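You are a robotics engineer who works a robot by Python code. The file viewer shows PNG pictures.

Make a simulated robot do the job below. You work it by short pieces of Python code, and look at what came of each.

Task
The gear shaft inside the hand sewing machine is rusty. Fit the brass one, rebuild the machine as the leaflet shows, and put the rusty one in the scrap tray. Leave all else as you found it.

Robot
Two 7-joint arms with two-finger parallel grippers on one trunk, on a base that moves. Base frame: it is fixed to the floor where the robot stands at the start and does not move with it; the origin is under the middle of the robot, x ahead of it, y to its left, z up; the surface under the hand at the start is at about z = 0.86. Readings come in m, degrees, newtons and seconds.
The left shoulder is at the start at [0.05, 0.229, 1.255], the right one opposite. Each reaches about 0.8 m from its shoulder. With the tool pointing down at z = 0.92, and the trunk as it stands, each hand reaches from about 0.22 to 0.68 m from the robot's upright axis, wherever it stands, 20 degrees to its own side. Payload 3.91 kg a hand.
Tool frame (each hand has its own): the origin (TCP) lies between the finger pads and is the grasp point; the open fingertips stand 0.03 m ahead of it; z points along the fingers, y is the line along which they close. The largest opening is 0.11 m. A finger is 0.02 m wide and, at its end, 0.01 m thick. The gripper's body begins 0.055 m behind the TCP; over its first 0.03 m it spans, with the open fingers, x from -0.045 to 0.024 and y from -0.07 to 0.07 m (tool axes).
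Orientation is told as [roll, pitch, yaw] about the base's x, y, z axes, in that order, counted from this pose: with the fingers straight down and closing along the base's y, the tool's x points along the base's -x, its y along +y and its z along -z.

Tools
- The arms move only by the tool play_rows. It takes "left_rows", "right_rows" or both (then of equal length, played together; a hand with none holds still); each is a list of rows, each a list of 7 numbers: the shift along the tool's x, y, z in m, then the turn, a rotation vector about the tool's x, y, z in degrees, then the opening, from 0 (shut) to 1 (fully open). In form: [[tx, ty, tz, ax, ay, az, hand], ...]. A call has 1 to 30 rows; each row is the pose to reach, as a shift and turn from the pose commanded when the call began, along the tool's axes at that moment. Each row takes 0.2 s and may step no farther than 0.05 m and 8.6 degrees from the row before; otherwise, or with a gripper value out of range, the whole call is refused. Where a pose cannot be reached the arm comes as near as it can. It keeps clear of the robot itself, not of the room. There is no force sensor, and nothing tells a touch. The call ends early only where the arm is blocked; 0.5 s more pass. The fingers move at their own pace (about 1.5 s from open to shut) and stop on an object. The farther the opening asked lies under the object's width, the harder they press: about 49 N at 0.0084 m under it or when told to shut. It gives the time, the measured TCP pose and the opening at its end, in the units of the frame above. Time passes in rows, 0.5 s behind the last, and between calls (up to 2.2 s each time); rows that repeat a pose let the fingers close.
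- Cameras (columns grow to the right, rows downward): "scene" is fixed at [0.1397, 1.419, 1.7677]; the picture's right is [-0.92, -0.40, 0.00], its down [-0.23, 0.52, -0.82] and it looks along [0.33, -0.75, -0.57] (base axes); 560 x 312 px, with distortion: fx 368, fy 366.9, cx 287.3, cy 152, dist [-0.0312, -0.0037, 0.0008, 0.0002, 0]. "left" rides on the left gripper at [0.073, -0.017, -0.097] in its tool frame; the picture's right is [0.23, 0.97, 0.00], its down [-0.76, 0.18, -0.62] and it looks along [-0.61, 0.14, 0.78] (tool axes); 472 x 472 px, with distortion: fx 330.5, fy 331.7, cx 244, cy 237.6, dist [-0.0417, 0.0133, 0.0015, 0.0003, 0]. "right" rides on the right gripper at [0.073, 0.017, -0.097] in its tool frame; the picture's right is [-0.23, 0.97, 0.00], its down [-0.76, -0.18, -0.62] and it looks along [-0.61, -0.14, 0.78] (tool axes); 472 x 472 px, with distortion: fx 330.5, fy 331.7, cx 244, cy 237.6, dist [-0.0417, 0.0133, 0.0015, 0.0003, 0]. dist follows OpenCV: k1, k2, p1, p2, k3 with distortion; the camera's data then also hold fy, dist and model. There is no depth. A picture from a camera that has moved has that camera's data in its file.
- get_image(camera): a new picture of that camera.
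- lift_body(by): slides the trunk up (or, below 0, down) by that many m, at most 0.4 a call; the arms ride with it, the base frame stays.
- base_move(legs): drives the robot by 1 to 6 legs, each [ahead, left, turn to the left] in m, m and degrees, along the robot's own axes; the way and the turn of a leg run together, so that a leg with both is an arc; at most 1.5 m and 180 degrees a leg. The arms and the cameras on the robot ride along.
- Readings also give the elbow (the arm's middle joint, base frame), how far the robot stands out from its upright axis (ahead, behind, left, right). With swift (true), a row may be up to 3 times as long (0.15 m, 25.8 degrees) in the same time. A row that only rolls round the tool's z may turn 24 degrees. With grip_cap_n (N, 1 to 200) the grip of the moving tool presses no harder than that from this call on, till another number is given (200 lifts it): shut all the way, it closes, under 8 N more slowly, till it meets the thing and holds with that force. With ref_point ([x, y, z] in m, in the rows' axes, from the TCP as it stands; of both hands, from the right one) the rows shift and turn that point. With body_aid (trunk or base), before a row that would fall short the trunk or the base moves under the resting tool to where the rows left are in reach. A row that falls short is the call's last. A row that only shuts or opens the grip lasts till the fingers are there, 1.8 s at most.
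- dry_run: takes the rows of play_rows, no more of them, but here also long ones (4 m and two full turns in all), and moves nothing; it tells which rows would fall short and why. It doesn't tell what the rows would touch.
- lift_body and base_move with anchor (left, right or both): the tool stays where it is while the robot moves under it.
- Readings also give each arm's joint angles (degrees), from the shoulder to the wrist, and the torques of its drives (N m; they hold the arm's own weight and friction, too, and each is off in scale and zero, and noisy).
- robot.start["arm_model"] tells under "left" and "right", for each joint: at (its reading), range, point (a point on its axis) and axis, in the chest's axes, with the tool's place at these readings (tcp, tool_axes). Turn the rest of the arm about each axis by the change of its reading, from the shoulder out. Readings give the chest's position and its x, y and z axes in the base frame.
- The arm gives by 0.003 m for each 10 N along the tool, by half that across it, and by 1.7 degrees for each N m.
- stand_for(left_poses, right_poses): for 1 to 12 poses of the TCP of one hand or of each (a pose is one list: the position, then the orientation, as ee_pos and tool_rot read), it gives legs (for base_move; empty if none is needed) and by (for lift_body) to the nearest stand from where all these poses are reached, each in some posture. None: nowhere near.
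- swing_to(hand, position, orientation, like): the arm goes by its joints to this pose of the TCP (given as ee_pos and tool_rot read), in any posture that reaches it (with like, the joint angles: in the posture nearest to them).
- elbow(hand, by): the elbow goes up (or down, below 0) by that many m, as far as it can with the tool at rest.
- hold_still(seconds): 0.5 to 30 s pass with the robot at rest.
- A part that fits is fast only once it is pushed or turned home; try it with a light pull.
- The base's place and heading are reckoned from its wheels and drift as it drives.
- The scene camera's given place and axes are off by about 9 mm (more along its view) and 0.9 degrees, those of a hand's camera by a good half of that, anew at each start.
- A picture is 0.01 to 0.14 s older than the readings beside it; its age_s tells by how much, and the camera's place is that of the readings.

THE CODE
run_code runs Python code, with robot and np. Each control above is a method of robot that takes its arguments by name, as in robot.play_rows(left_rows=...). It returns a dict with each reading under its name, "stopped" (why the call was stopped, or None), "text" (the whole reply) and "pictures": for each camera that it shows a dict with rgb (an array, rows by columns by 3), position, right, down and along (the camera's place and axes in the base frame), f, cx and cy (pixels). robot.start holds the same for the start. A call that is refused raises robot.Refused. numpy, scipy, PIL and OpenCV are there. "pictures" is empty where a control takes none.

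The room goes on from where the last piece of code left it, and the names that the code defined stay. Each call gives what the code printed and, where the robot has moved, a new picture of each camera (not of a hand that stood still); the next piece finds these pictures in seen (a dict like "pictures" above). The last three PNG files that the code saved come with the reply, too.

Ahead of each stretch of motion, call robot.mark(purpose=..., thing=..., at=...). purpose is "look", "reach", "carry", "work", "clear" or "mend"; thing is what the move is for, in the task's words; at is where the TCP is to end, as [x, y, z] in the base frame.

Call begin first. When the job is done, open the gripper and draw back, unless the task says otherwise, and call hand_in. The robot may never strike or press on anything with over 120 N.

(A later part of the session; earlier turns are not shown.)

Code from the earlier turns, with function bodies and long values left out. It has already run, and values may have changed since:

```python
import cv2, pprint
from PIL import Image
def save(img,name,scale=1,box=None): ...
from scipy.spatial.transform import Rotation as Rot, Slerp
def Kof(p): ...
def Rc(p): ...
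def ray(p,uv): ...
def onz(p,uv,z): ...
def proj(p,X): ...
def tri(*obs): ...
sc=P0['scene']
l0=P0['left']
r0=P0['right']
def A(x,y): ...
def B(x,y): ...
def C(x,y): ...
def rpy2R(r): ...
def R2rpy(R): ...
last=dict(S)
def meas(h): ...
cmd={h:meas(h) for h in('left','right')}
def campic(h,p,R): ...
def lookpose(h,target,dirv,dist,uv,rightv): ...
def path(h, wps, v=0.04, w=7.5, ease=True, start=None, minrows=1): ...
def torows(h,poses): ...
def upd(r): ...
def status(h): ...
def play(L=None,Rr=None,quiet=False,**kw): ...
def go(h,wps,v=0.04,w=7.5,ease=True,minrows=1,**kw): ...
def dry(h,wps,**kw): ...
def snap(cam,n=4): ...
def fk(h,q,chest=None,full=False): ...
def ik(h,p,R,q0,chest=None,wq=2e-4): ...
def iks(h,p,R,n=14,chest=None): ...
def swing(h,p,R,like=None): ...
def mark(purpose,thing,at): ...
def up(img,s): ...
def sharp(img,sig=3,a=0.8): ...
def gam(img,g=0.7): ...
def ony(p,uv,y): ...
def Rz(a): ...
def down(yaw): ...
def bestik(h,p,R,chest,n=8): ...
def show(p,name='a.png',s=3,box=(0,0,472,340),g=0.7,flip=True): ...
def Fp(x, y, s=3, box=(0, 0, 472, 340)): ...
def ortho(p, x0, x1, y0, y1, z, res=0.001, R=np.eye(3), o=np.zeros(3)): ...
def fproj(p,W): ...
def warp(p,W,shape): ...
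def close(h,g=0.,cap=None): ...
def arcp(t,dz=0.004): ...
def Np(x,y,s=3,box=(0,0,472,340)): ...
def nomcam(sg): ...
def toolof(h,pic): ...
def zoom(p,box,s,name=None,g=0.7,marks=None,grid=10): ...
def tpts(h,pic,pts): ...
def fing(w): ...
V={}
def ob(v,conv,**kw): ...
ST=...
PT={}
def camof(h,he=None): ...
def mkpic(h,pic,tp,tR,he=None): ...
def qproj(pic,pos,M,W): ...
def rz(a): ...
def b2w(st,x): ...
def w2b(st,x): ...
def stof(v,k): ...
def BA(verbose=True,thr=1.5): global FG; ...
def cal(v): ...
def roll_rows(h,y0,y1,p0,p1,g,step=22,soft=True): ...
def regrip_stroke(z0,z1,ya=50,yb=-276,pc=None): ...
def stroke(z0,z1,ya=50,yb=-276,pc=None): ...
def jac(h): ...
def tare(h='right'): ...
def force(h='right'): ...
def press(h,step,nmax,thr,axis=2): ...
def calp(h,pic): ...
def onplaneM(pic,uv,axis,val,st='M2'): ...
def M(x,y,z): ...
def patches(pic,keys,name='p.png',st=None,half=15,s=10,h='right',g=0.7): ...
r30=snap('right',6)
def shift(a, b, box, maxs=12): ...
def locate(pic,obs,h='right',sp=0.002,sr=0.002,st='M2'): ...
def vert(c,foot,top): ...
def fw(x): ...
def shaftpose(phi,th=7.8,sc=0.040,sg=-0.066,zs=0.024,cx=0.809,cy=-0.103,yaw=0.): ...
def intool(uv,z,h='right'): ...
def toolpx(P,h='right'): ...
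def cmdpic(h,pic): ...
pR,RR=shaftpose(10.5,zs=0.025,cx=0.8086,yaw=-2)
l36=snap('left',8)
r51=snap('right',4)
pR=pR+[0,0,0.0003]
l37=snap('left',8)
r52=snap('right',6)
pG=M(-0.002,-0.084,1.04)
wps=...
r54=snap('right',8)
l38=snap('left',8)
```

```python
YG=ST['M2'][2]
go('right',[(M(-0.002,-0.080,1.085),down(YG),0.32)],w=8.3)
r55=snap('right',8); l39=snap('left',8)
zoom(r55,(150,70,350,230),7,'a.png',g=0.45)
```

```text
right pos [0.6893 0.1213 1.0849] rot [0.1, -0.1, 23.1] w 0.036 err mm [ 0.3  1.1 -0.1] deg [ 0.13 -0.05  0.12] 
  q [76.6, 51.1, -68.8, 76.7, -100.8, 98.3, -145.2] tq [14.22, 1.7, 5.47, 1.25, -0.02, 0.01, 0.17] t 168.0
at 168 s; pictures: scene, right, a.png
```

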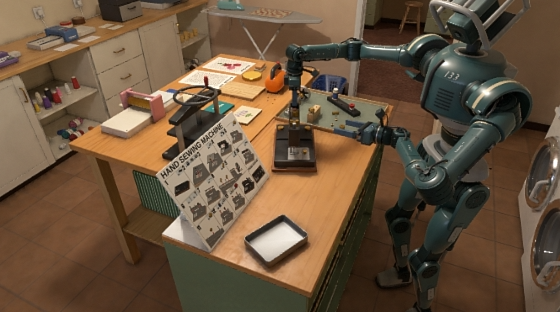

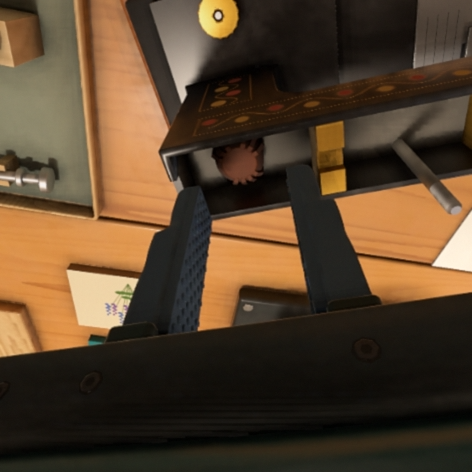

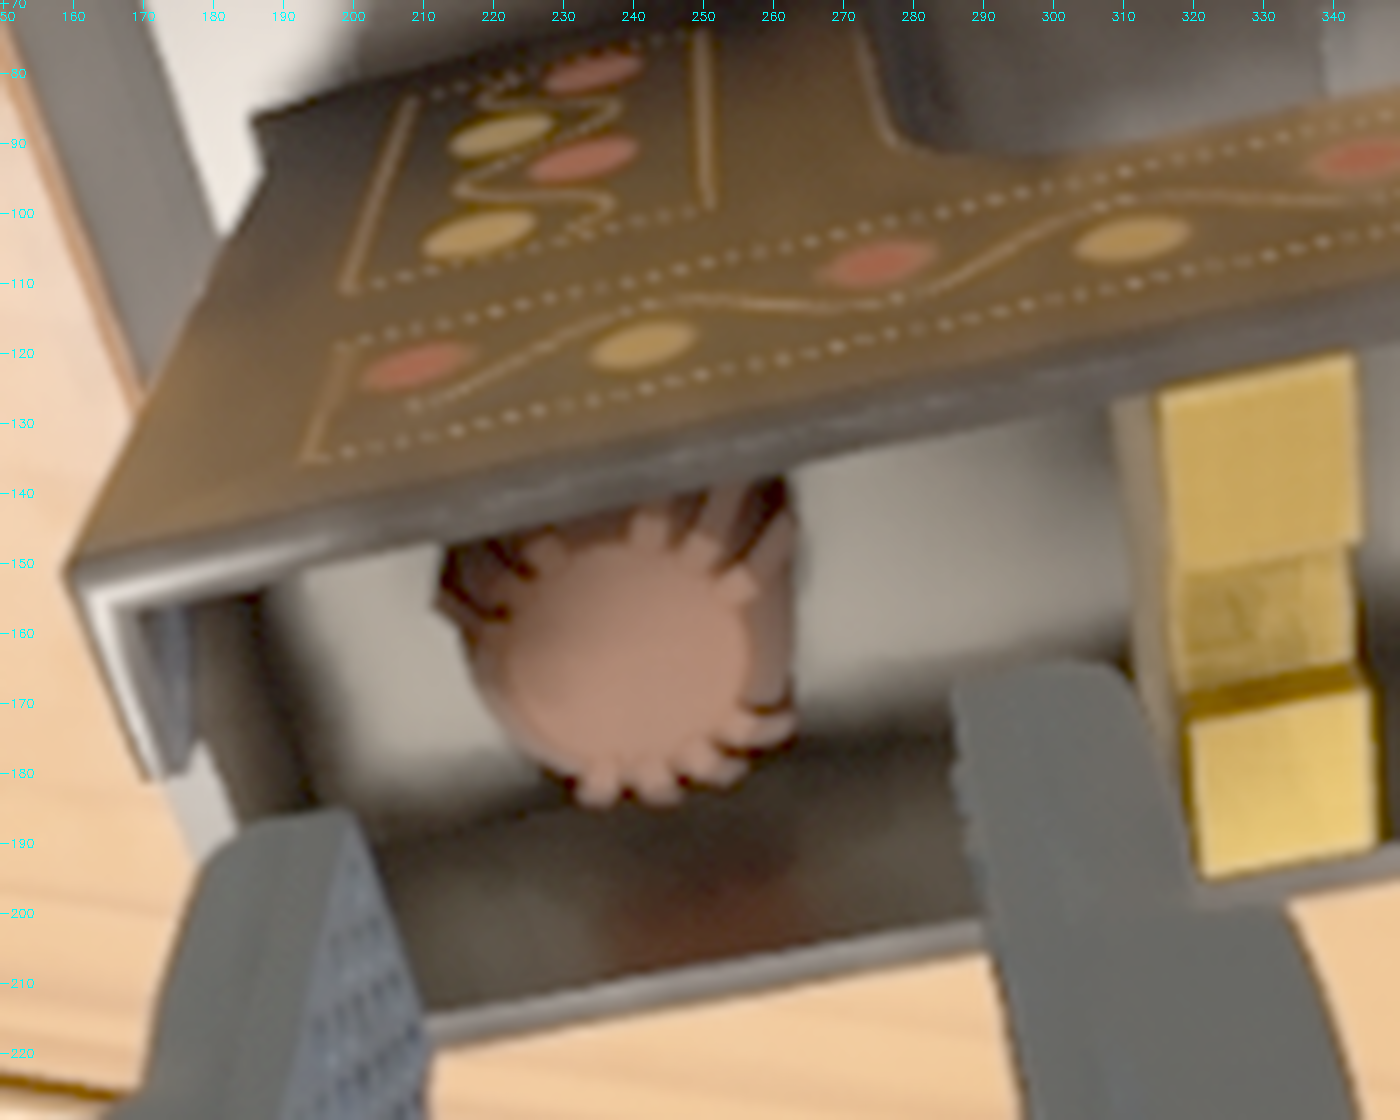

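```python
V['r54']=('right',r54,'M2','T2'); V['r55']=('right',r55,'M2','T2')
ob('r54',None,m_fnut=(180.5,108.9),m_bnut=(326.8,106.4),m_bedWF=(171.6,165),m_bedWB=(335.6,163),m_s2NF=(220.3,68.5),m_s2NB=(295.7,68),m_s2WB=(293.6,95),m_s2WF=(221.5,94.8),m_gear=(255.8,154),m_endF=(221.5,213.6))
ob('r55',None,m_s2NF=(343.2,119.8),m_s2WF=(315,125.7),m_s2WB=(321.3,195.5),m_s2NB=(346.5,190.4),m_gear=(238.8,163.5),m_endF=(158.5,151),m_fnut=(218.2,15.8),m_nut=(456.3,210))
ob('r42',None,m_s2NF=(197,101),m_s2NB=(268,84.3),m_s2WB=(272.8,108.5),m_s2WF=(204,125))
BA()
for k in ('m_gear','m_endF','m_s2NF','m_s2WB','m_nut'): print(k,PT[k])
c54,c55=cal('r54'),cal('r55')
print('tool',w2b(ST['M2'],c55['tool'][0]),'cmd',w2b(ST['M2'],cmd['right'][0]),ST['M2'])
zg=PT['m_gear'][2]
print('end inner',onplaneM(c54,(240,208),2,1.037),onplaneM(c55,(165.3,156.5),2,1.037))
yi=onplaneM(c54,(240,208),2,1.037)[1]
print('floor',onplaneM(c54,(255,186.3),1,yi),onplaneM(c55,(230,184.5),0,0.0158))
gy=PT['m_gear'][1]
print('widest',[onplaneM(c54,uv,1,gy) for uv in[(232.5,147),(280,145),(241,154),(270.5,154)]],[onplaneM(c55,uv,0,-0.002) for uv in[(211.5,155),(263.5,148),(221.5,165),(256.5,162)]])
def intoolx(uv,x,h='right'):
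    c,Mx=camof(h); n=cv2.undistortPoints(np.array([[uv]],float),Kof(r0),np.array(r0['dist']))[0,0]; d=Mx@[n[0],n[1],1]; return c+d*(x-c[0])/d[0]
print('finger',[intoolx(uv,0.01) for uv in[(285.5,166.7),(303,163.8),(312,169),(320,199),(333,198.5),(346,235)]])
```

```text
cost 102.65649545882027 n 164
right [ 1.6715 -0.4788  3.255 ] [ 0.3263 -0.1143 -0.2408] sd [0.3685 0.2304 0.7011]
left [1.1024 1.3843 2.6034] [-0.0544  0.3279  0.0036] sd [0.4786 0.3573 0.8094]
fg [0.0097 0.0306 0.0008]
   right fing [-0.558  -2.6361]
m_gear [-0.0022 -0.0843  1.0203]
m_endF [-0.0238 -0.117   1.0356]
m_s2NF [-0.0198 -0.0333  1.0357]
m_s2WB [ 0.016  -0.0456  1.0363]
m_nut [0.01   0.0004 1.0729]
tool [-0.0024 -0.0801  1.0849] cmd [-0.0022 -0.0799  1.085 ] [ 0.6598  0.1946 23.0018]
end inner [-0.012 -0.112  1.037] [-0.0211 -0.1144  1.037 ]
floor [-0.0023 -0.112   1.0109] [ 0.0158 -0.0941  1.0077]
widest [array([-0.0166, -0.0843,  1.0097]), array([ 0.0134, -0.0843,  1.0073]), array([-0.0111, -0.0843,  1.02  ]), array([ 0.0067, -0.0843,  1.0204])] [array([-0.002 , -0.1008,  1.0018]), array([-0.002 , -0.0706,  1.0073]), array([-0.002 , -0.0939,  1.0175]), array([-0.002 , -0.0749,  1.0224])]
finger [array([0.01  , 0.0188, 0.0312]), array([0.01  , 0.026 , 0.0307]), array([0.01  , 0.0287, 0.0249]), array([0.01  , 0.0281, 0.003 ]), array([0.01  , 0.0323, 0.0019]), array([ 0.01 ,  0.032, -0.018])]
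at 168 s; pictures: none, as the robot has not moved
```

```python
pG=cmd['right'][0]+(M(*PT['m_gear'])-c55['tool'][0]); pG[2]=1.0415; print(pG,w2b(ST['M2'],pG))
tare(); mark('reach','rusty gear shaft',pG)
go('right',[(pG+[0,0,0.032],None,0.285,0.008),(pG+[0,0,0.016],None,0.285,0.006)],ease=False); print(force())
r56=snap('right',8); zoom(r56,(150,100,350,240),7,'a.png',g=0.45)
```

```text
[0.6908 0.1165 1.0415] [-0.002  -0.084   1.0415]
right pos [0.6891 0.1172 1.0585] rot [0.0, 0.0, 22.9] w 0.0305 err mm [-1.7  0.7  1. ] deg [ 0.    0.   -0.08] 
  q [74.0, 51.4, -69.5, 76.4, -101.6, 95.1, -145.8] tq [13.81, 1.31, 5.52, 1.58, -0.04, -0.04, 0.15] t 169.3
(array([-0.3,  0.5, -0.4]), array([-0.05, -0.08,  0.02]))
at 169 s; pictures: scene, right, a.png
```

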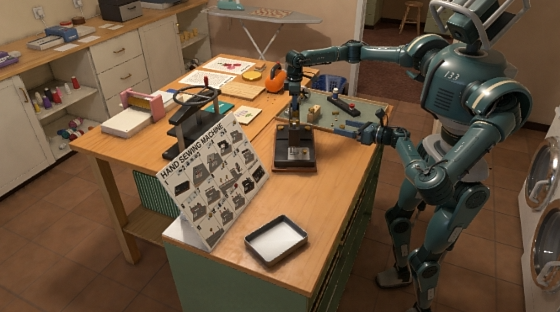

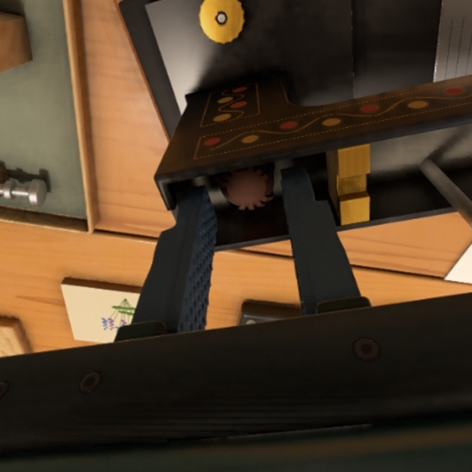

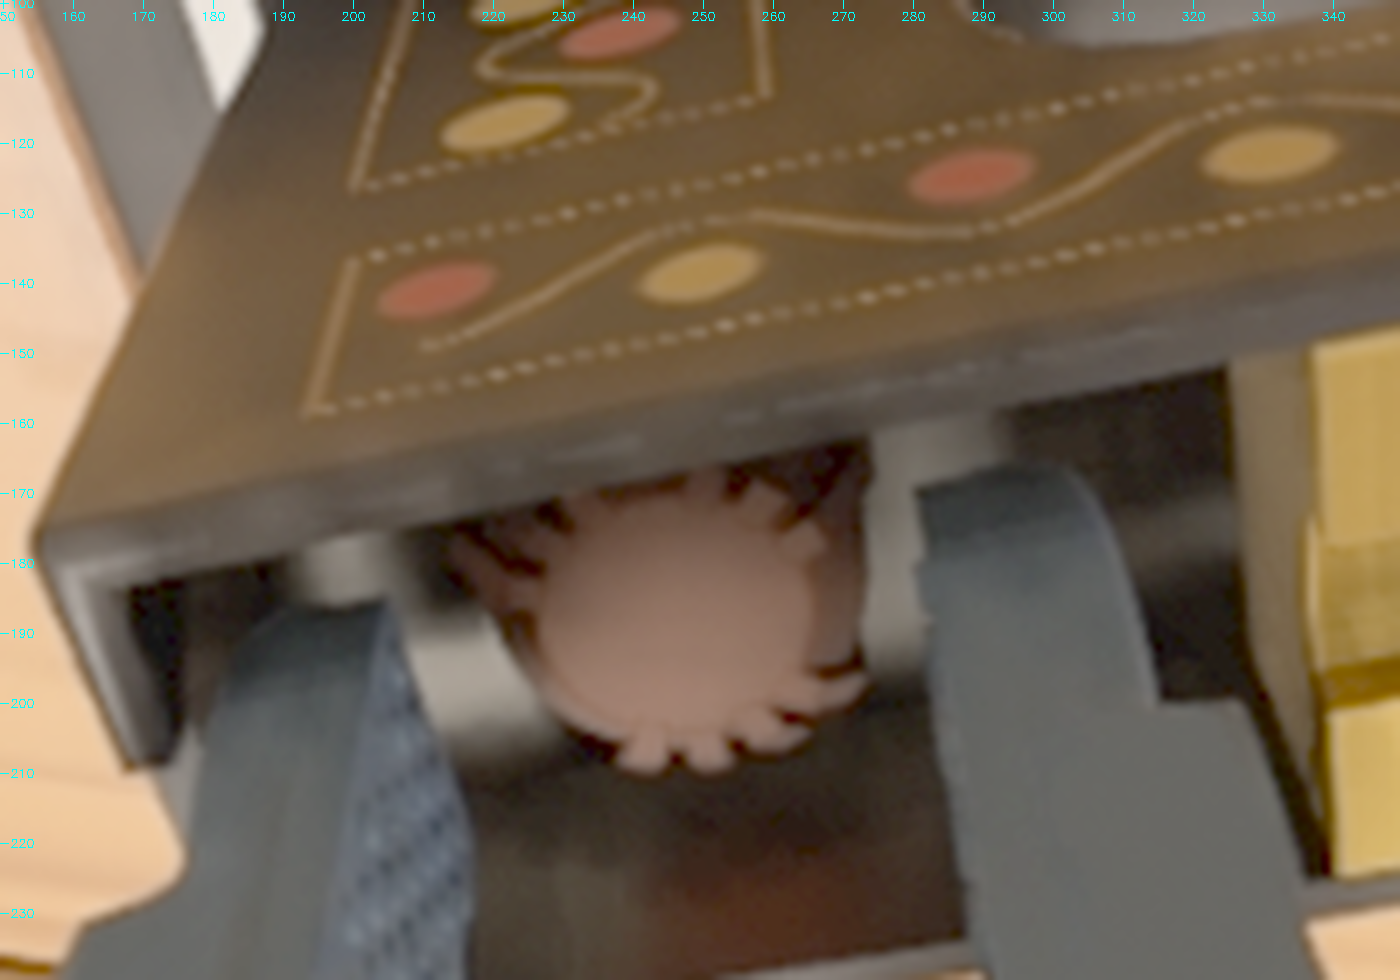

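```python
print(intool((246.8,188),1.0575-1.0203))
go('right',[(pG+[0,0,0.005],None,0.285,0.005),(pG,None,0.285,0.003)],ease=False); print(force())
r57a=snap('right',4)
close('right',0); print(force()); tare()
r57=snap('right',8); l40=snap('left',8)
mark('carry','rusty gear shaft',pG+[0,0,0.09])
go('right',[(pG+[0,0,0.002],None,0,0.002),(pG+[0,0,0.012],None,0,0.004)],ease=False); print(force())
r58=snap('right',8)
Image.fromarray(np.hstack([zoom(r57,(180,130,320,260),6,g=0.4),zoom(r58,(180,130,320,260),6,g=0.4)])).save('a.png')
```

```text
[0.0002 0.0002 0.0372]
right pos [0.6904 0.1172 1.0408] rot [-0.1, 0.0, 22.9] w 0.0305 err mm [-0.4  0.7 -0.7] deg [-0.09 -0.04 -0.08] 
  q [72.3, 51.2, -70.0, 76.0, -102.2, 93.1, -146.0] tq [13.77, 1.75, 5.37, 1.55, 0.02, -0.03, 0.15] t 170.5
(array([-0.5,  0.1, -0.6]), array([ 0.04, -0.06,  0.02]))
right pos [0.6904 0.1173 1.0408] rot [-0.1, 0.0, 22.9] w 0.0288 err mm [-0.4  0.8 -0.7] deg [-0.09 -0.04 -0.08] 
  q [72.3, 51.2, -70.0, 76.0, -102.2, 93.1, -146.0] tq [14.15, 2.05, 5.41, 1.4, 0.01, -0.01, 0.12] t 171.1
(array([-0.2, -0.3, -0.1]), array([ 0.07, -0.02,  0.05]))
right pos [0.6898 0.1166 1.0534] rot [-0.1, -0.3, 22.9] w 0.0288 err mm [-1.   0.1 -0.1] deg [ 0.02 -0.32 -0.08] 
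  q [73.4, 51.6, -69.6, 76.8, -101.9, 94.4, -145.6] tq [13.88, 2.34, 5.62, 1.69, 0.27, 0.35, 0.16] t 172.2
(array([-2.2, -1.1,  1. ]), array([ 0.05,  0.01, -0.04]))
at 172 s; pictures: scene, right, a.png
```

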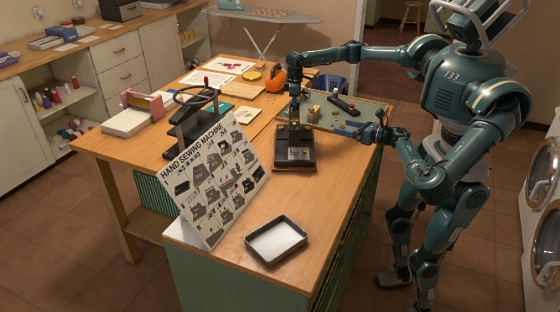

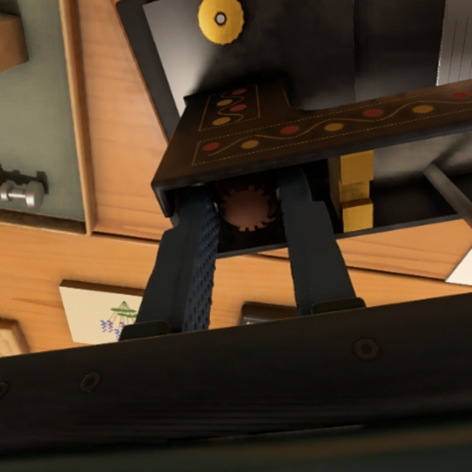

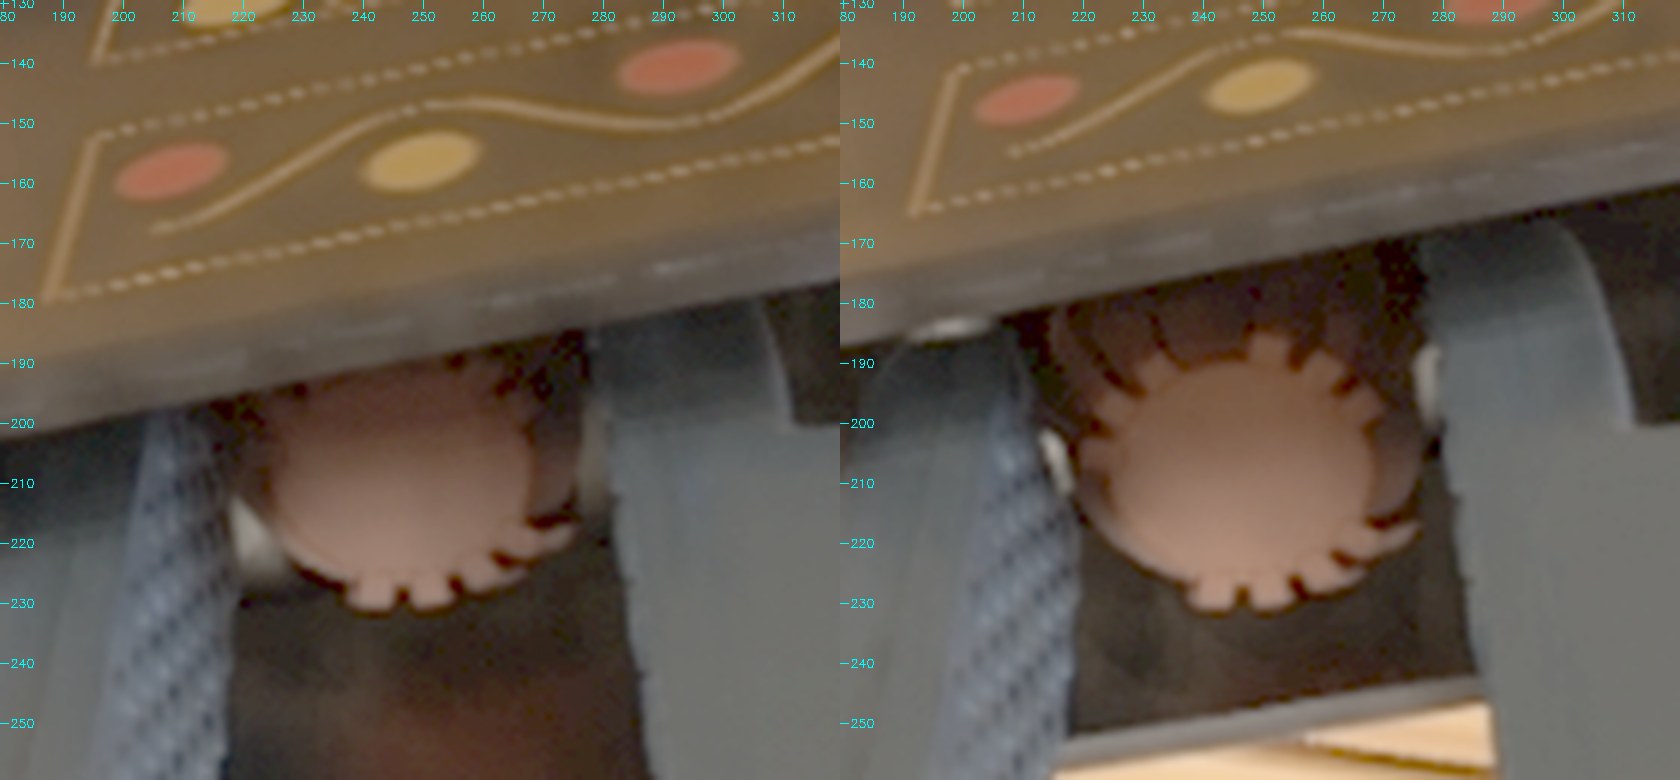

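```python
go('right',[(pG+[0,0,0.05],None,0,0.012)],ease=False); print(force())
r59=snap('right',8); l41=snap('left',8)
go('right',[(pG+[0,0,0.09],None,0,0.014)],ease=False); print(force())
r60=snap('right',8); l42=snap('left',8)
Image.fromarray(np.hstack([zoom(r59,(180,90,320,250),5,g=0.4),zoom(r60,(180,90,320,250),5,g=0.4)])).save('a.png')
Image.fromarray(np.hstack([zoom(l41,(320,0,430,140),7),zoom(l42,(320,0,430,140),7)])).save('b.png')
```

```text
right pos [0.6895 0.1176 1.0902] rot [0.0, -0.2, 22.9] w 0.0288 err mm [-1.3  1.1 -1.3] deg [ 0.08 -0.18 -0.08] 
  q [77.1, 51.6, -68.5, 76.9, -100.6, 99.0, -145.6] tq [14.79, 1.03, 5.03, 1.36, 0.0, 0.27, 0.11] t 173.3
(array([-0.7,  0.4,  0.7]), array([-0.28,  0.01,  0.01]))
right pos [0.6897 0.1169 1.1322] rot [0.0, -0.2, 22.9] w 0.0288 err mm [-1.1  0.4  0.7] deg [ 0.08 -0.18 -0.08] 
  q [81.5, 50.9, -67.4, 76.2, -99.4, 104.0, -145.5] tq [14.29, 0.36, 5.6, 1.19, 0.06, 0.02, 0.09] t 174.3
(array([0.2, 1.6, 0.5]), array([-0.23,  0.09,  0.03]))
at 174 s; pictures: scene, right, a.png, b.png
```

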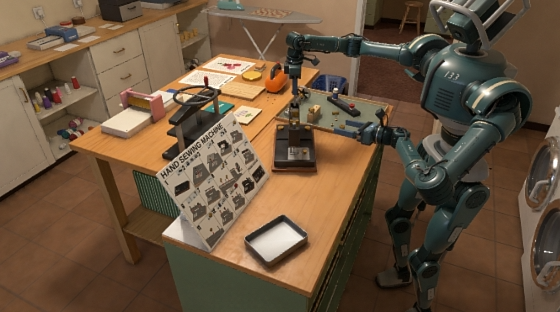

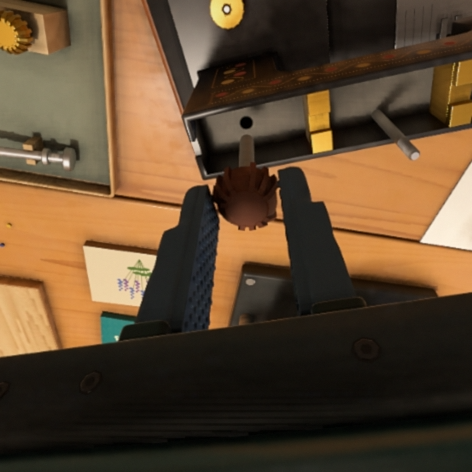

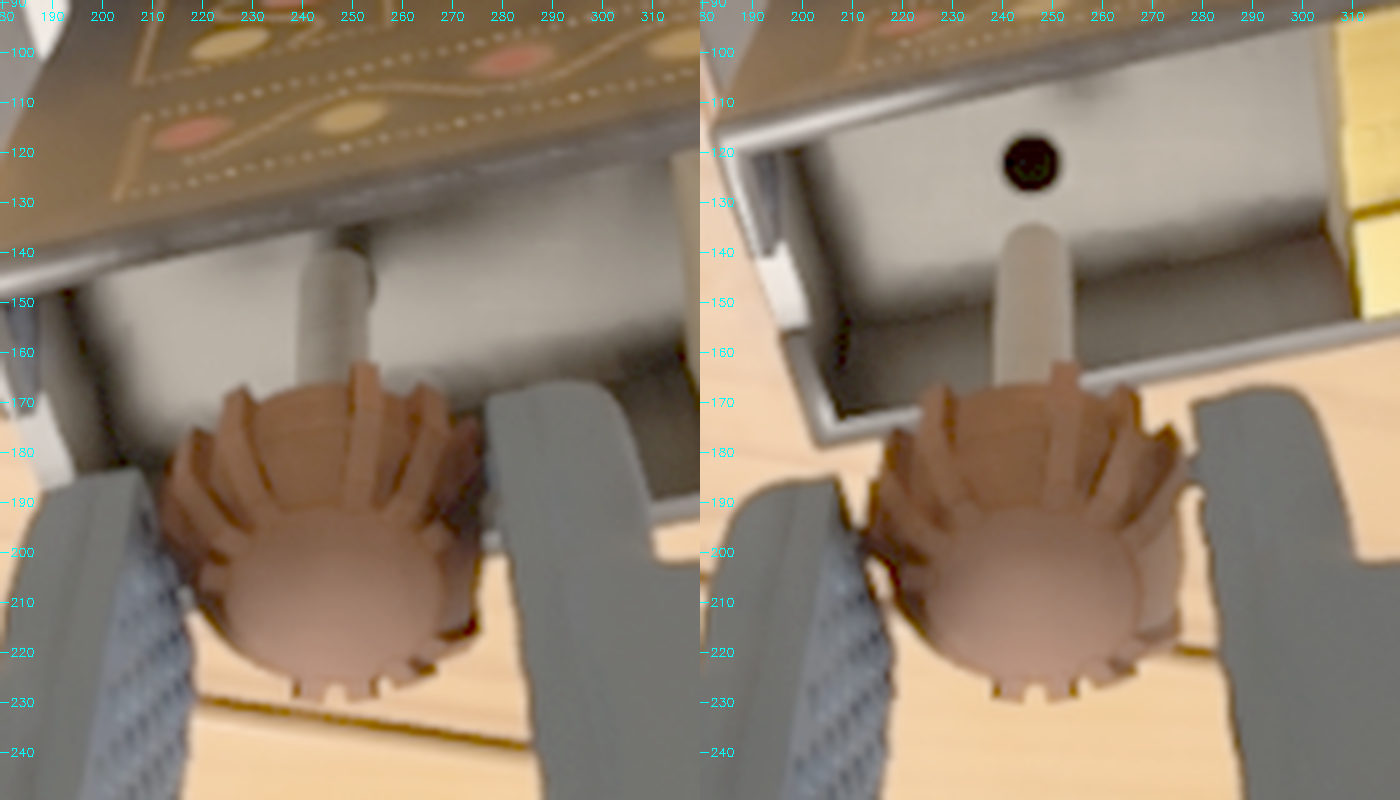

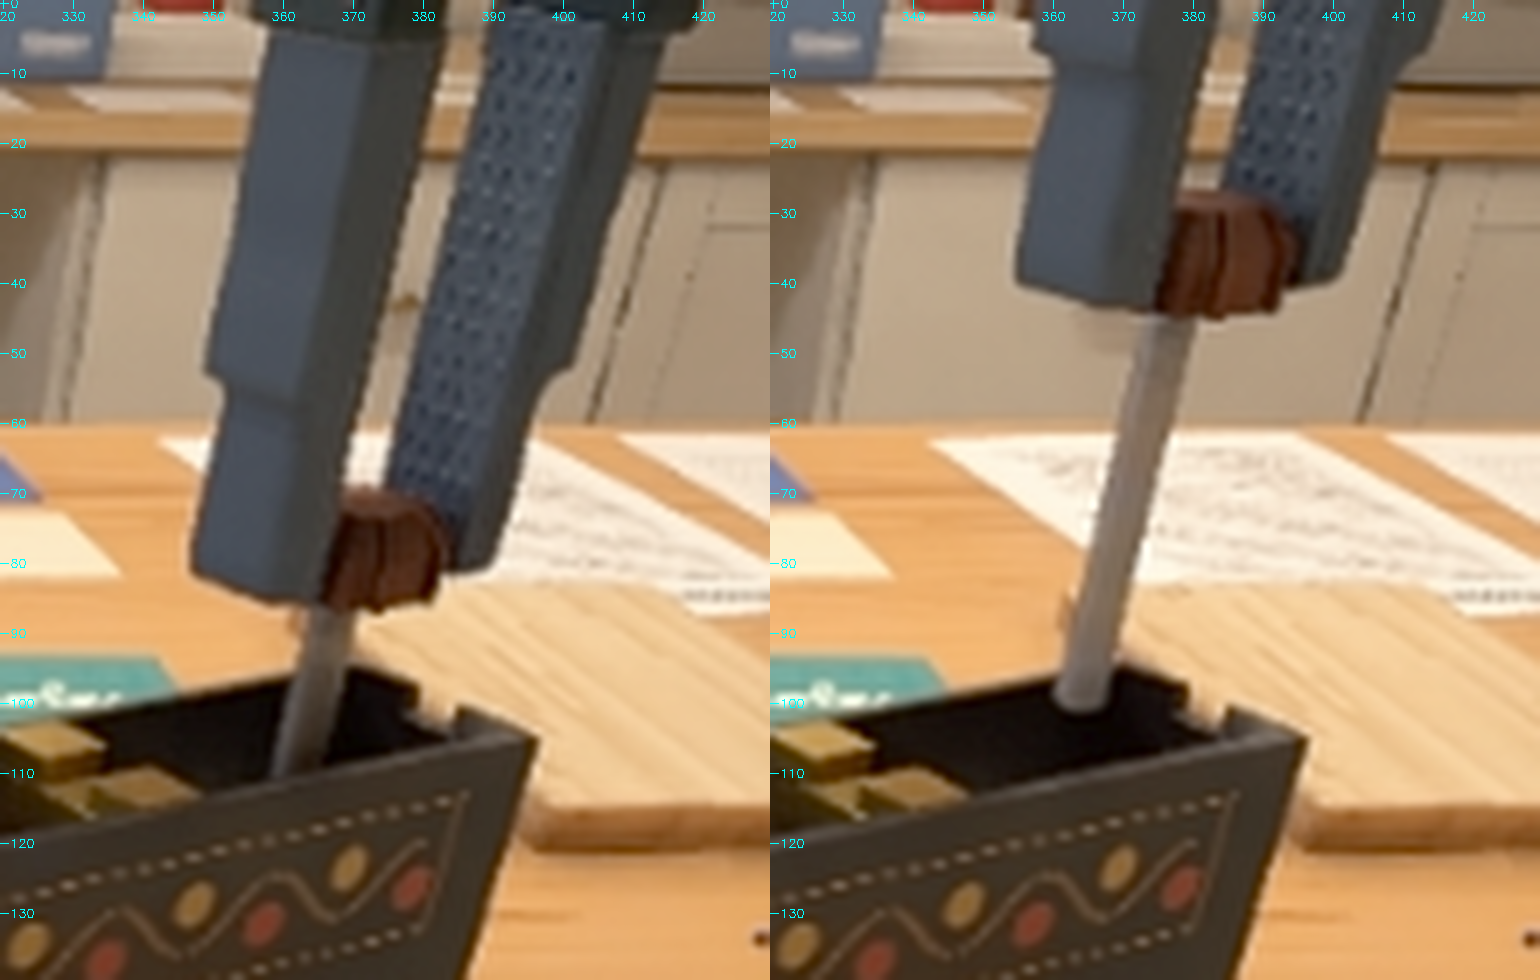

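```python
def horiz(a):
    z=Rz(a)@[1,0,0];x=np.array([0,0,1.]);return np.array([x,np.cross(z,x),z]).T
Hh=np.array([0.48,0.21,1.02]); RH=horiz(-12); pHR=Hh+[0,0,0.066]; pHL=Hh-RH[:,2]*0.02
wR=[(pG+[0,0,0.105],None,0,0.015),((0.62,0.15,1.145),down(20),0),(pHR,down(15),0,0.03)]
wL=[(pHL-RH[:,2]*0.045,RH,0.4)]
pa,pb=path('left',wL,v=0.012,minrows=10),path('right',wR)
n=max(len(pa),len(pb)); pa+=[pa[-1]]*(n-len(pa)); pb+=[pb[-1]]*(n-len(pb))
print(robot.dry_run(left_rows=torows('left',pa),right_rows=torows('right',pb))['text'])
# tray
cs=[onz(l0,B(*uv),0.885) for uv in [(1262,100),(1402,243),(1245,357),(1097,240)]];print(cs,np.mean(cs,0))
for uv,uv2 in [((1262,100),(838,820)),((1402,243),(635,968)),((1245,357),(522,845)),((1097,240),(715,722))]: print(tri((l0,B(*uv)),(sc,A(*uv2))))
def traypose(az,tilt,roll,P):
    z=Rz(az)@[np.sin(np.radians(tilt)),0,-np.cos(np.radians(tilt))]; x0=Rz(az)@[np.cos(np.radians(tilt)),0,np.sin(np.radians(tilt))]
    x=Rot.from_rotvec(z*np.radians(roll)).apply(x0); R=np.array([x,np.cross(z,x),z]).T; return np.array(P)-z*0.02,R
q0=np.array(last['left_joint angles'])
for tilt in (20,28,35):
  for roll in (-90,0,90):
    p,R=traypose(34,tilt,roll,(0.49,0.69,0.885)); q,e_=ik('left',p,R,q0); print(tilt,roll,np.round(q),round(e_,4))
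```

```text
every row is in reach
[array([0.4183, 0.6562, 0.885 ]), array([0.4873, 0.8048, 0.885 ]), array([0.5999, 0.7529, 0.885 ]), array([0.5332, 0.6021, 0.885 ])] [0.5097 0.704  0.885 ]
(array([0.4126, 0.6518, 0.8905]), array([0.0039, 0.0039]))
(array([0.482 , 0.8031, 0.8852]), array([0.0048, 0.0048]))
(array([0.5899, 0.7477, 0.8886]), array([0.0066, 0.0066]))
(array([0.5242, 0.599 , 0.8883]), array([0.0065, 0.0065]))
20 -90 [ 62.   7. -41.  24.  36. -61. -81.] 0.0007
20 0 [  64.    9.  -50.   24.   45.  -60. -169.] 0.0011
20 90 [  89.   19. -144.   64.   48.  -19. -169.] 0.7957
28 -90 [ 55.  15. -47.  42.  36. -57. -71.] 0.0003
28 0 [  61.   18.  -64.   42.   49.  -53. -155.] 0.0006
28 90 [  88.   19. -144.   62.   46.  -19. -169.] 0.5342
35 -90 [ 52.  19. -51.  51.  33. -52. -63.] 0.0002
35 0 [  60.   23.  -73.   51.   46.  -46. -144.] 0.0004
35 90 [  88.   18. -144.   60.   45.  -19. -169.] 0.3055
at 174 s; pictures: scene
```

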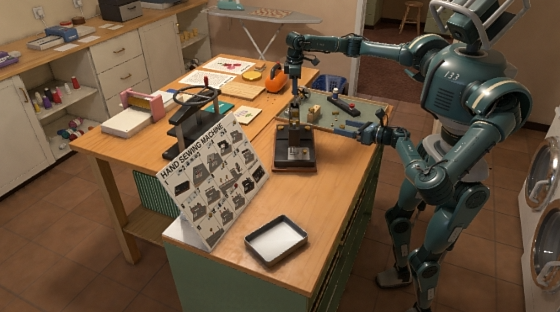

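```python
LOBS=(cmd['left'][0].copy(),cmd['left'][1].copy()); qLOBS=np.array(last['left_joint angles'])
mark('carry','rusty gear shaft',pHR)
play(L=pa,Rr=pb)
l43=snap('left',6); r61=snap('right',6)
zoom(l43,(130,40,360,300),4,'a.png')
pt,Rt=cmd['right']; cl=calp('left',l43); print(proj(cl,[pt+Rt@[0,0,z] for z in(0.034,0.066,0.093)]), toolof('left',l43)[0],cmd['left'][0])
```

```text
left pos [0.4141 0.2255 1.0204] rot [-90.6, 89.7, 77.3] w 0.0441 err mm [-2.3  2.   0.4] deg [ 0.29 -0.07 -0.1 ] 
  q [50.4, 19.3, -103.7, 111.1, -51.2, -53.9, -80.1] tq [8.87, -1.86, 5.46, 3.86, -0.79, -0.07, 0.07] t 177.0
right pos [0.4782 0.2094 1.0864] rot [0.0, -0.2, 15.1] w 0.0288 err mm [-1.8 -0.6  0.4] deg [ 0.05 -0.19  0.1 ] 
  q [78.4, 44.3, -75.4, 113.3, -95.3, 99.1, -93.2] tq [12.7, 0.15, 5.89, 1.09, 0.03, 0.01, 0.15] t 177.0
[[260.0048 102.0978]
 [244.8948 163.4104]
 [234.4678 205.8738]] [0.4163 0.226  1.0203] [0.4164 0.2235 1.02  ]
at 177 s; pictures: scene, right, left, a.png
```

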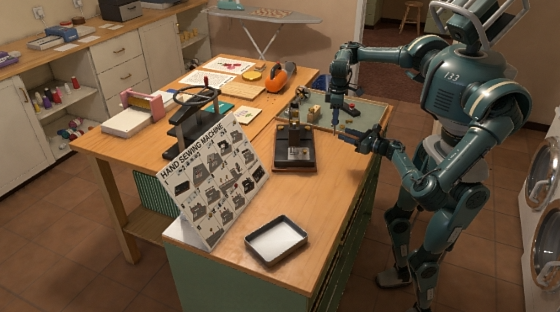

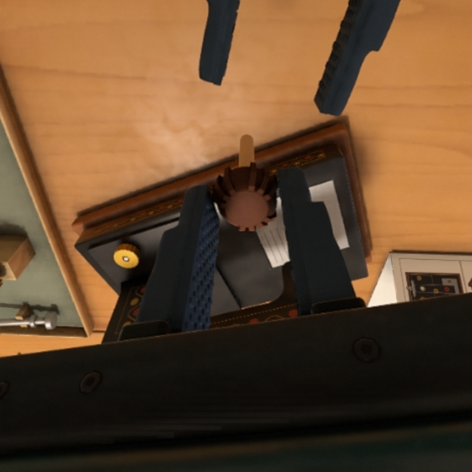

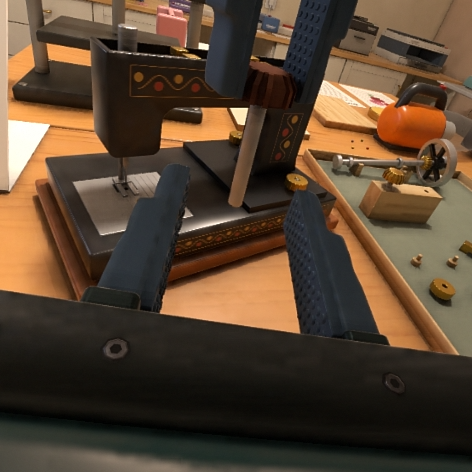

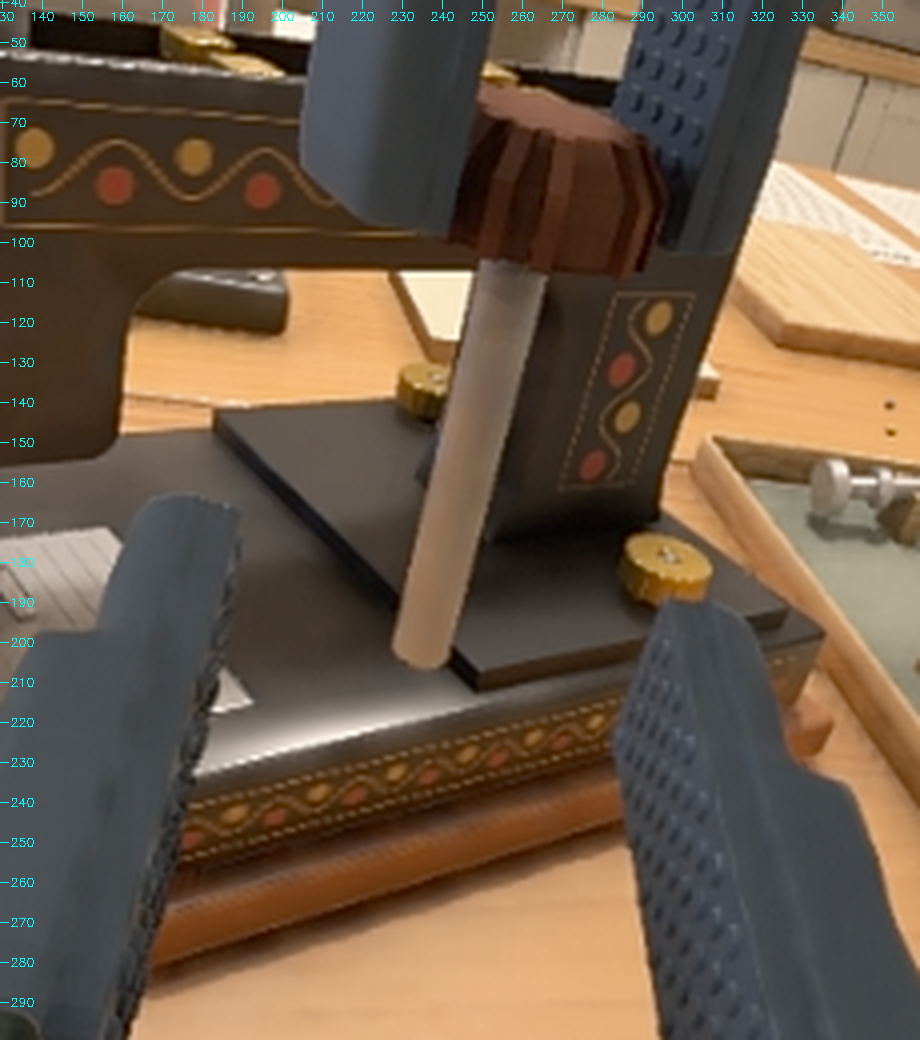

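```python
cmd['left']=(cmd['left'][0]+np.array([-0.001,0.002,0]),cmd['left'][1])
mark('reach','rusty gear shaft',pHL)
go('left',[(pHL,RH,0.25)],v=0.014)
close('left',0)
l44=snap('left',4); zoom(l44,(130,40,360,300),4,'a.png')
```

```text
left pos [0.4607 0.2157 1.0206] rot [-97.4, 89.7, 70.5] w 0.0273 err mm [0.3 1.5 0.6] deg [ 0.28 -0.1  -0.1 ] 
  q [52.0, 12.9, -101.7, 101.7, -49.1, -50.6, -77.9] tq [9.59, -2.85, 5.9, 3.55, -0.72, -0.13, 0.04] t 178.7
left pos [0.4612 0.2138 1.02  ] rot [-103.4, 89.5, 64.5] w 0.0066 err mm [ 0.8 -0.4  0. ] deg [ 0.45 -0.21 -0.1 ] 
  q [51.9, 12.8, -101.7, 101.6, -49.2, -50.5, -77.8] tq [8.98, -1.94, 5.58, 3.05, -0.55, -0.44, 0.05] t 179.4
at 179 s; pictures: scene, left, a.png
```

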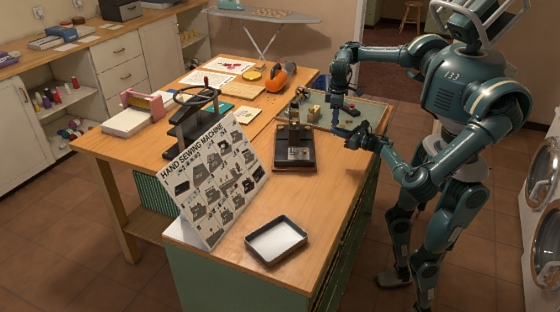

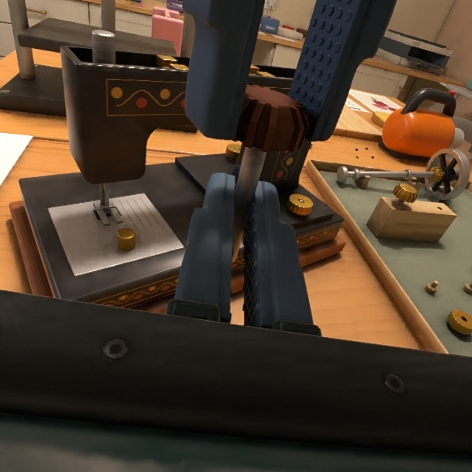

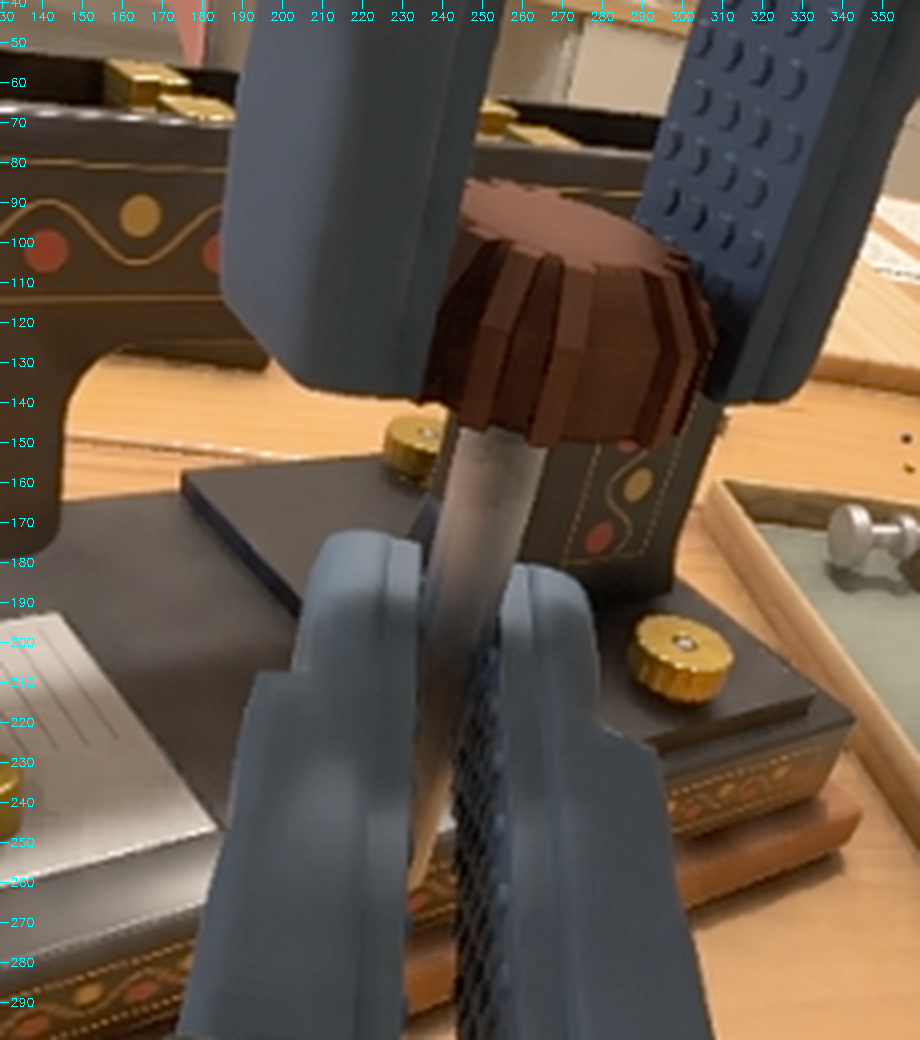

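```python
mark('clear','rusty gear shaft',pHR+[0,0,0.03])
play(Rr=[(pHR,down(15),0.3),(pHR,down(15),0.38),(pHR+[0,0,0.008],down(15),0.4),(pHR+[0,0,0.028],down(15),0.4)],quiet=True)
pT,RT=traypose(34,27,-90,(0.485,0.688,0.882))
Rmid=Slerp([0,1],Rot.from_matrix([RH,RT]))
wL=[((0.445,0.27,1.015),Rmid(0.05).as_matrix(),0),((0.45,0.50,1.01),Rmid(0.6).as_matrix(),0),(pT+[-0.005,-0.01,0.055],RT,0)]
pB=np.array([0.680,-0.076,0.96])
wR=[((0.50,0.16,1.12),down(12),0.4),((0.58,0.0,1.08),down(5),0.4),(pB+[-0.003,0,0.045],down(0),0.4,0.03)]
pa,pb=path('left',wL),path('right',wR)
n=max(len(pa),len(pb)); pa+=[pa[-1]]*(n-len(pa)); pb+=[pb[-1]]*(n-len(pb))
t=robot.dry_run(left_rows=torows('left',pa),right_rows=torows('right',pb))['text'];print(n,t)
if 'every row' in t:
    mark('carry','rusty gear shaft',pT)
    play(L=pa,Rr=pb)
```

```text
20 every row is in reach
left pos [0.4728 0.674  0.9562] rot [27.2, 0.2, -55.9] w 0.0066 err mm [0.3 1.1 1.4] deg [ 0.28 -0.05  0.1 ] 
  q [59.1, 22.7, -55.8, 56.7, 42.9, -65.8, -62.5] tq [15.54, 0.56, 5.09, 3.32, -0.11, 0.53, -0.02] t 186.4
right pos [ 0.6764 -0.0764  1.0057] rot [-0.1, 0.0, -0.1] w 0.044 err mm [-0.6 -0.4  0.7] deg [-0.1  0.  -0.1] 
  q [63.5, 79.7, -73.3, 87.1, -94.1, 80.5, -138.4] tq [9.06, 4.7, 5.78, 0.6, 0.02, 0.01, 0.12] t 186.4
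at 186 s; pictures: scene, right, left
```

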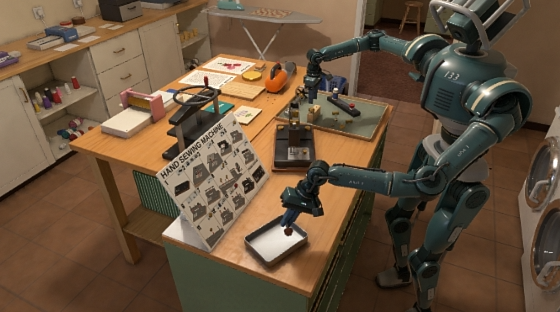

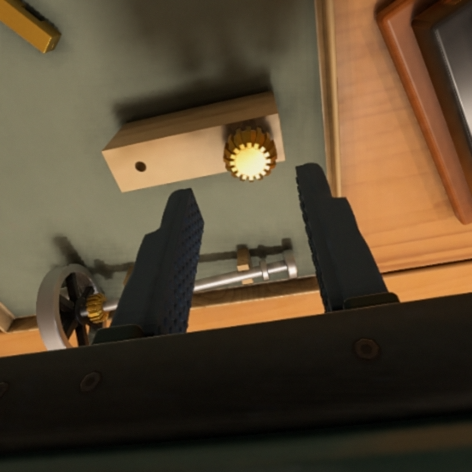

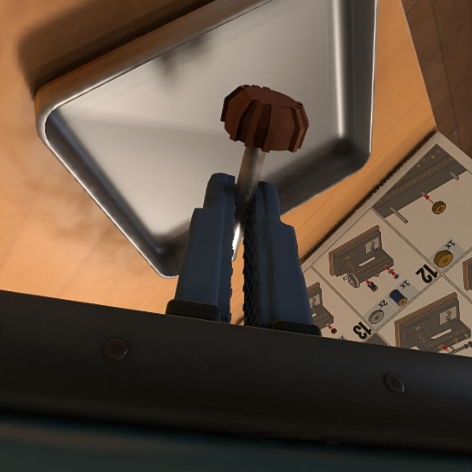

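```python
l45=snap('left',6); c45=cmdpic('left',l45)
for uv,uv2 in [((36,108),(1262,100)),((167,280),(1097,240)),((371,165),(1245,357))]: print(onz(c45,uv,0.886),tri((c45,uv),(calp('left',l0),B(*uv2))))
gear=pT+RT@[0.04,0,0.02]; end=pT+RT@[-0.027,0,0.02]; print(gear,end,proj(c45,[gear-[0,0,0.02],end-[0,0,0.02]]))
show(l45,flip=False)
```

```text
[0.4121 0.6554 0.886 ] (array([0.4124, 0.6553, 0.886 ]), array([0.0004, 0.0004]))
[0.5258 0.5971 0.886 ] (array([0.5241, 0.5991, 0.8889]), array([0.0008, 0.0008]))
[0.6003 0.7478 0.886 ] (array([0.5882, 0.7449, 0.8936]), array([0.0006, 0.0006]))
[0.4626 0.7212 0.882 ] [0.5001 0.6656 0.882 ] [[211.0339  46.4324]
 [192.5886 166.6585]]
at 186 s; pictures: a.png
```

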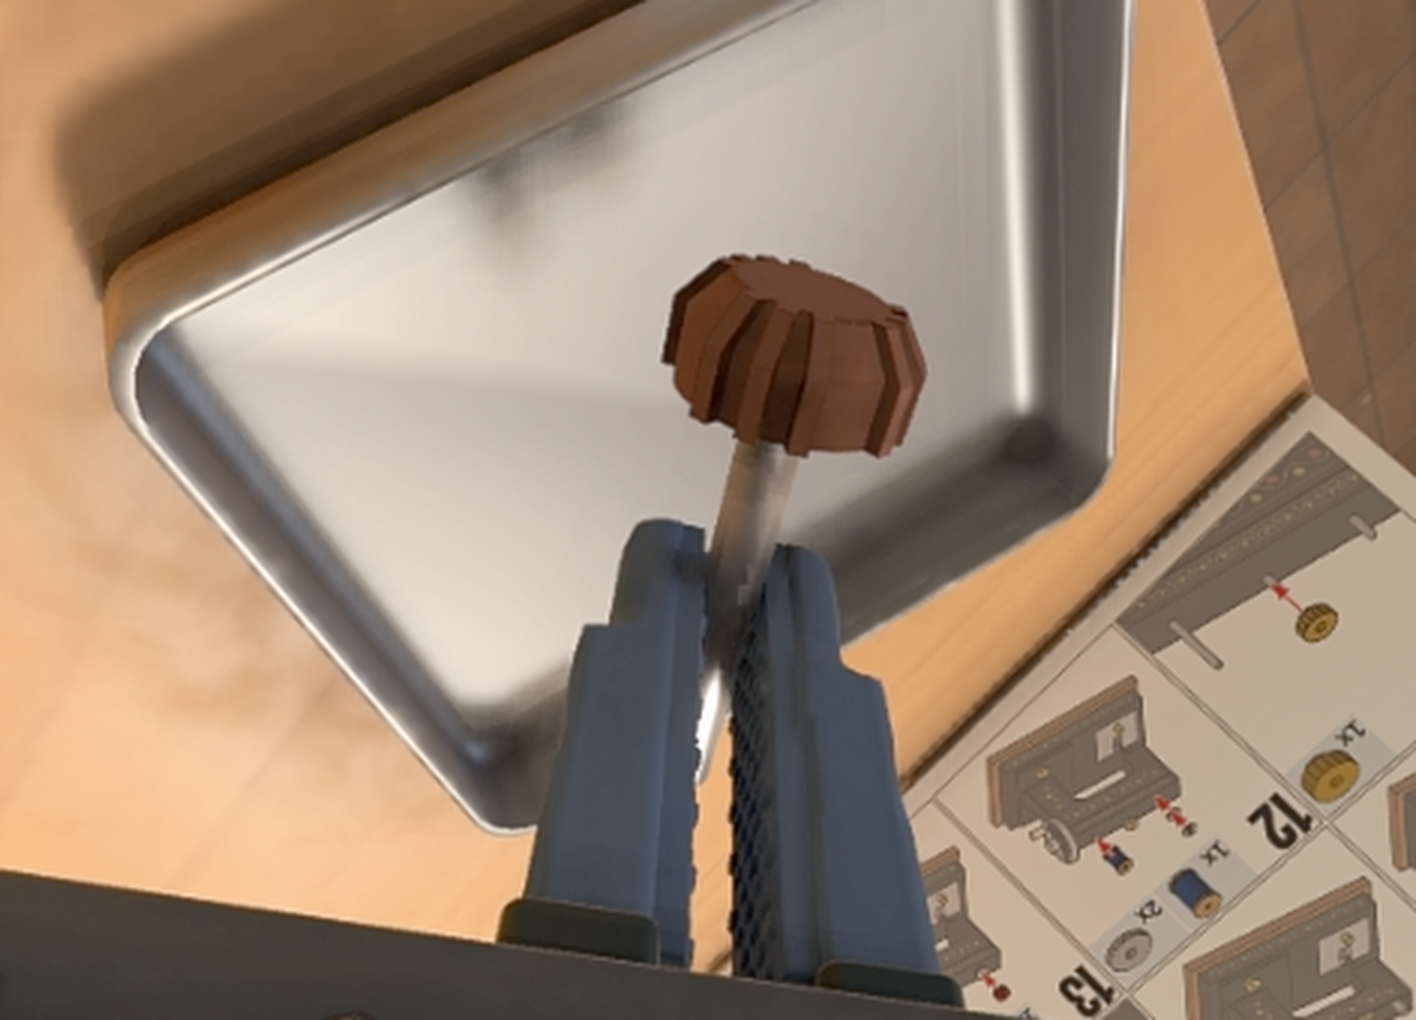

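```python
pT,RT=traypose(34,27,-90,(0.502,0.682,0.8815))
mark('carry','rusty gear shaft',pT)
go('left',[(pT+[0,0,0.012],RT,0,0.02)]); tare('left')
go('left',[(pT,RT,0,0.005)],ease=False); print(force('left'))
l46=snap('left',6); show(l46,flip=False)
```

```text
left pos [0.4932 0.6792 0.9129] rot [27.3, 0.2, -55.9] w 0.0066 err mm [-1.3  2.3  1.6] deg [ 0.33 -0.14  0.1 ] 
  q [60.2, 14.3, -56.2, 38.9, 42.9, -56.5, -68.5] tq [15.83, 0.73, 3.76, 3.88, -0.24, 0.42, 0.07] t 187.6
left pos [0.4939 0.6762 0.9011] rot [27.2, 0.0, -55.9] w 0.0066 err mm [-0.6 -0.7  1.8] deg [ 0.11 -0.17  0.1 ] 
  q [59.7, 13.4, -56.2, 36.9, 42.7, -54.9, -69.0] tq [16.03, 1.2, 3.57, 3.8, -0.2, 0.51, 0.04] t 188.5
(array([ 0.3,  0.6, -0.2]), array([-0.06, -0.04, -0.07]))
at 189 s; pictures: scene, left, a.png
```

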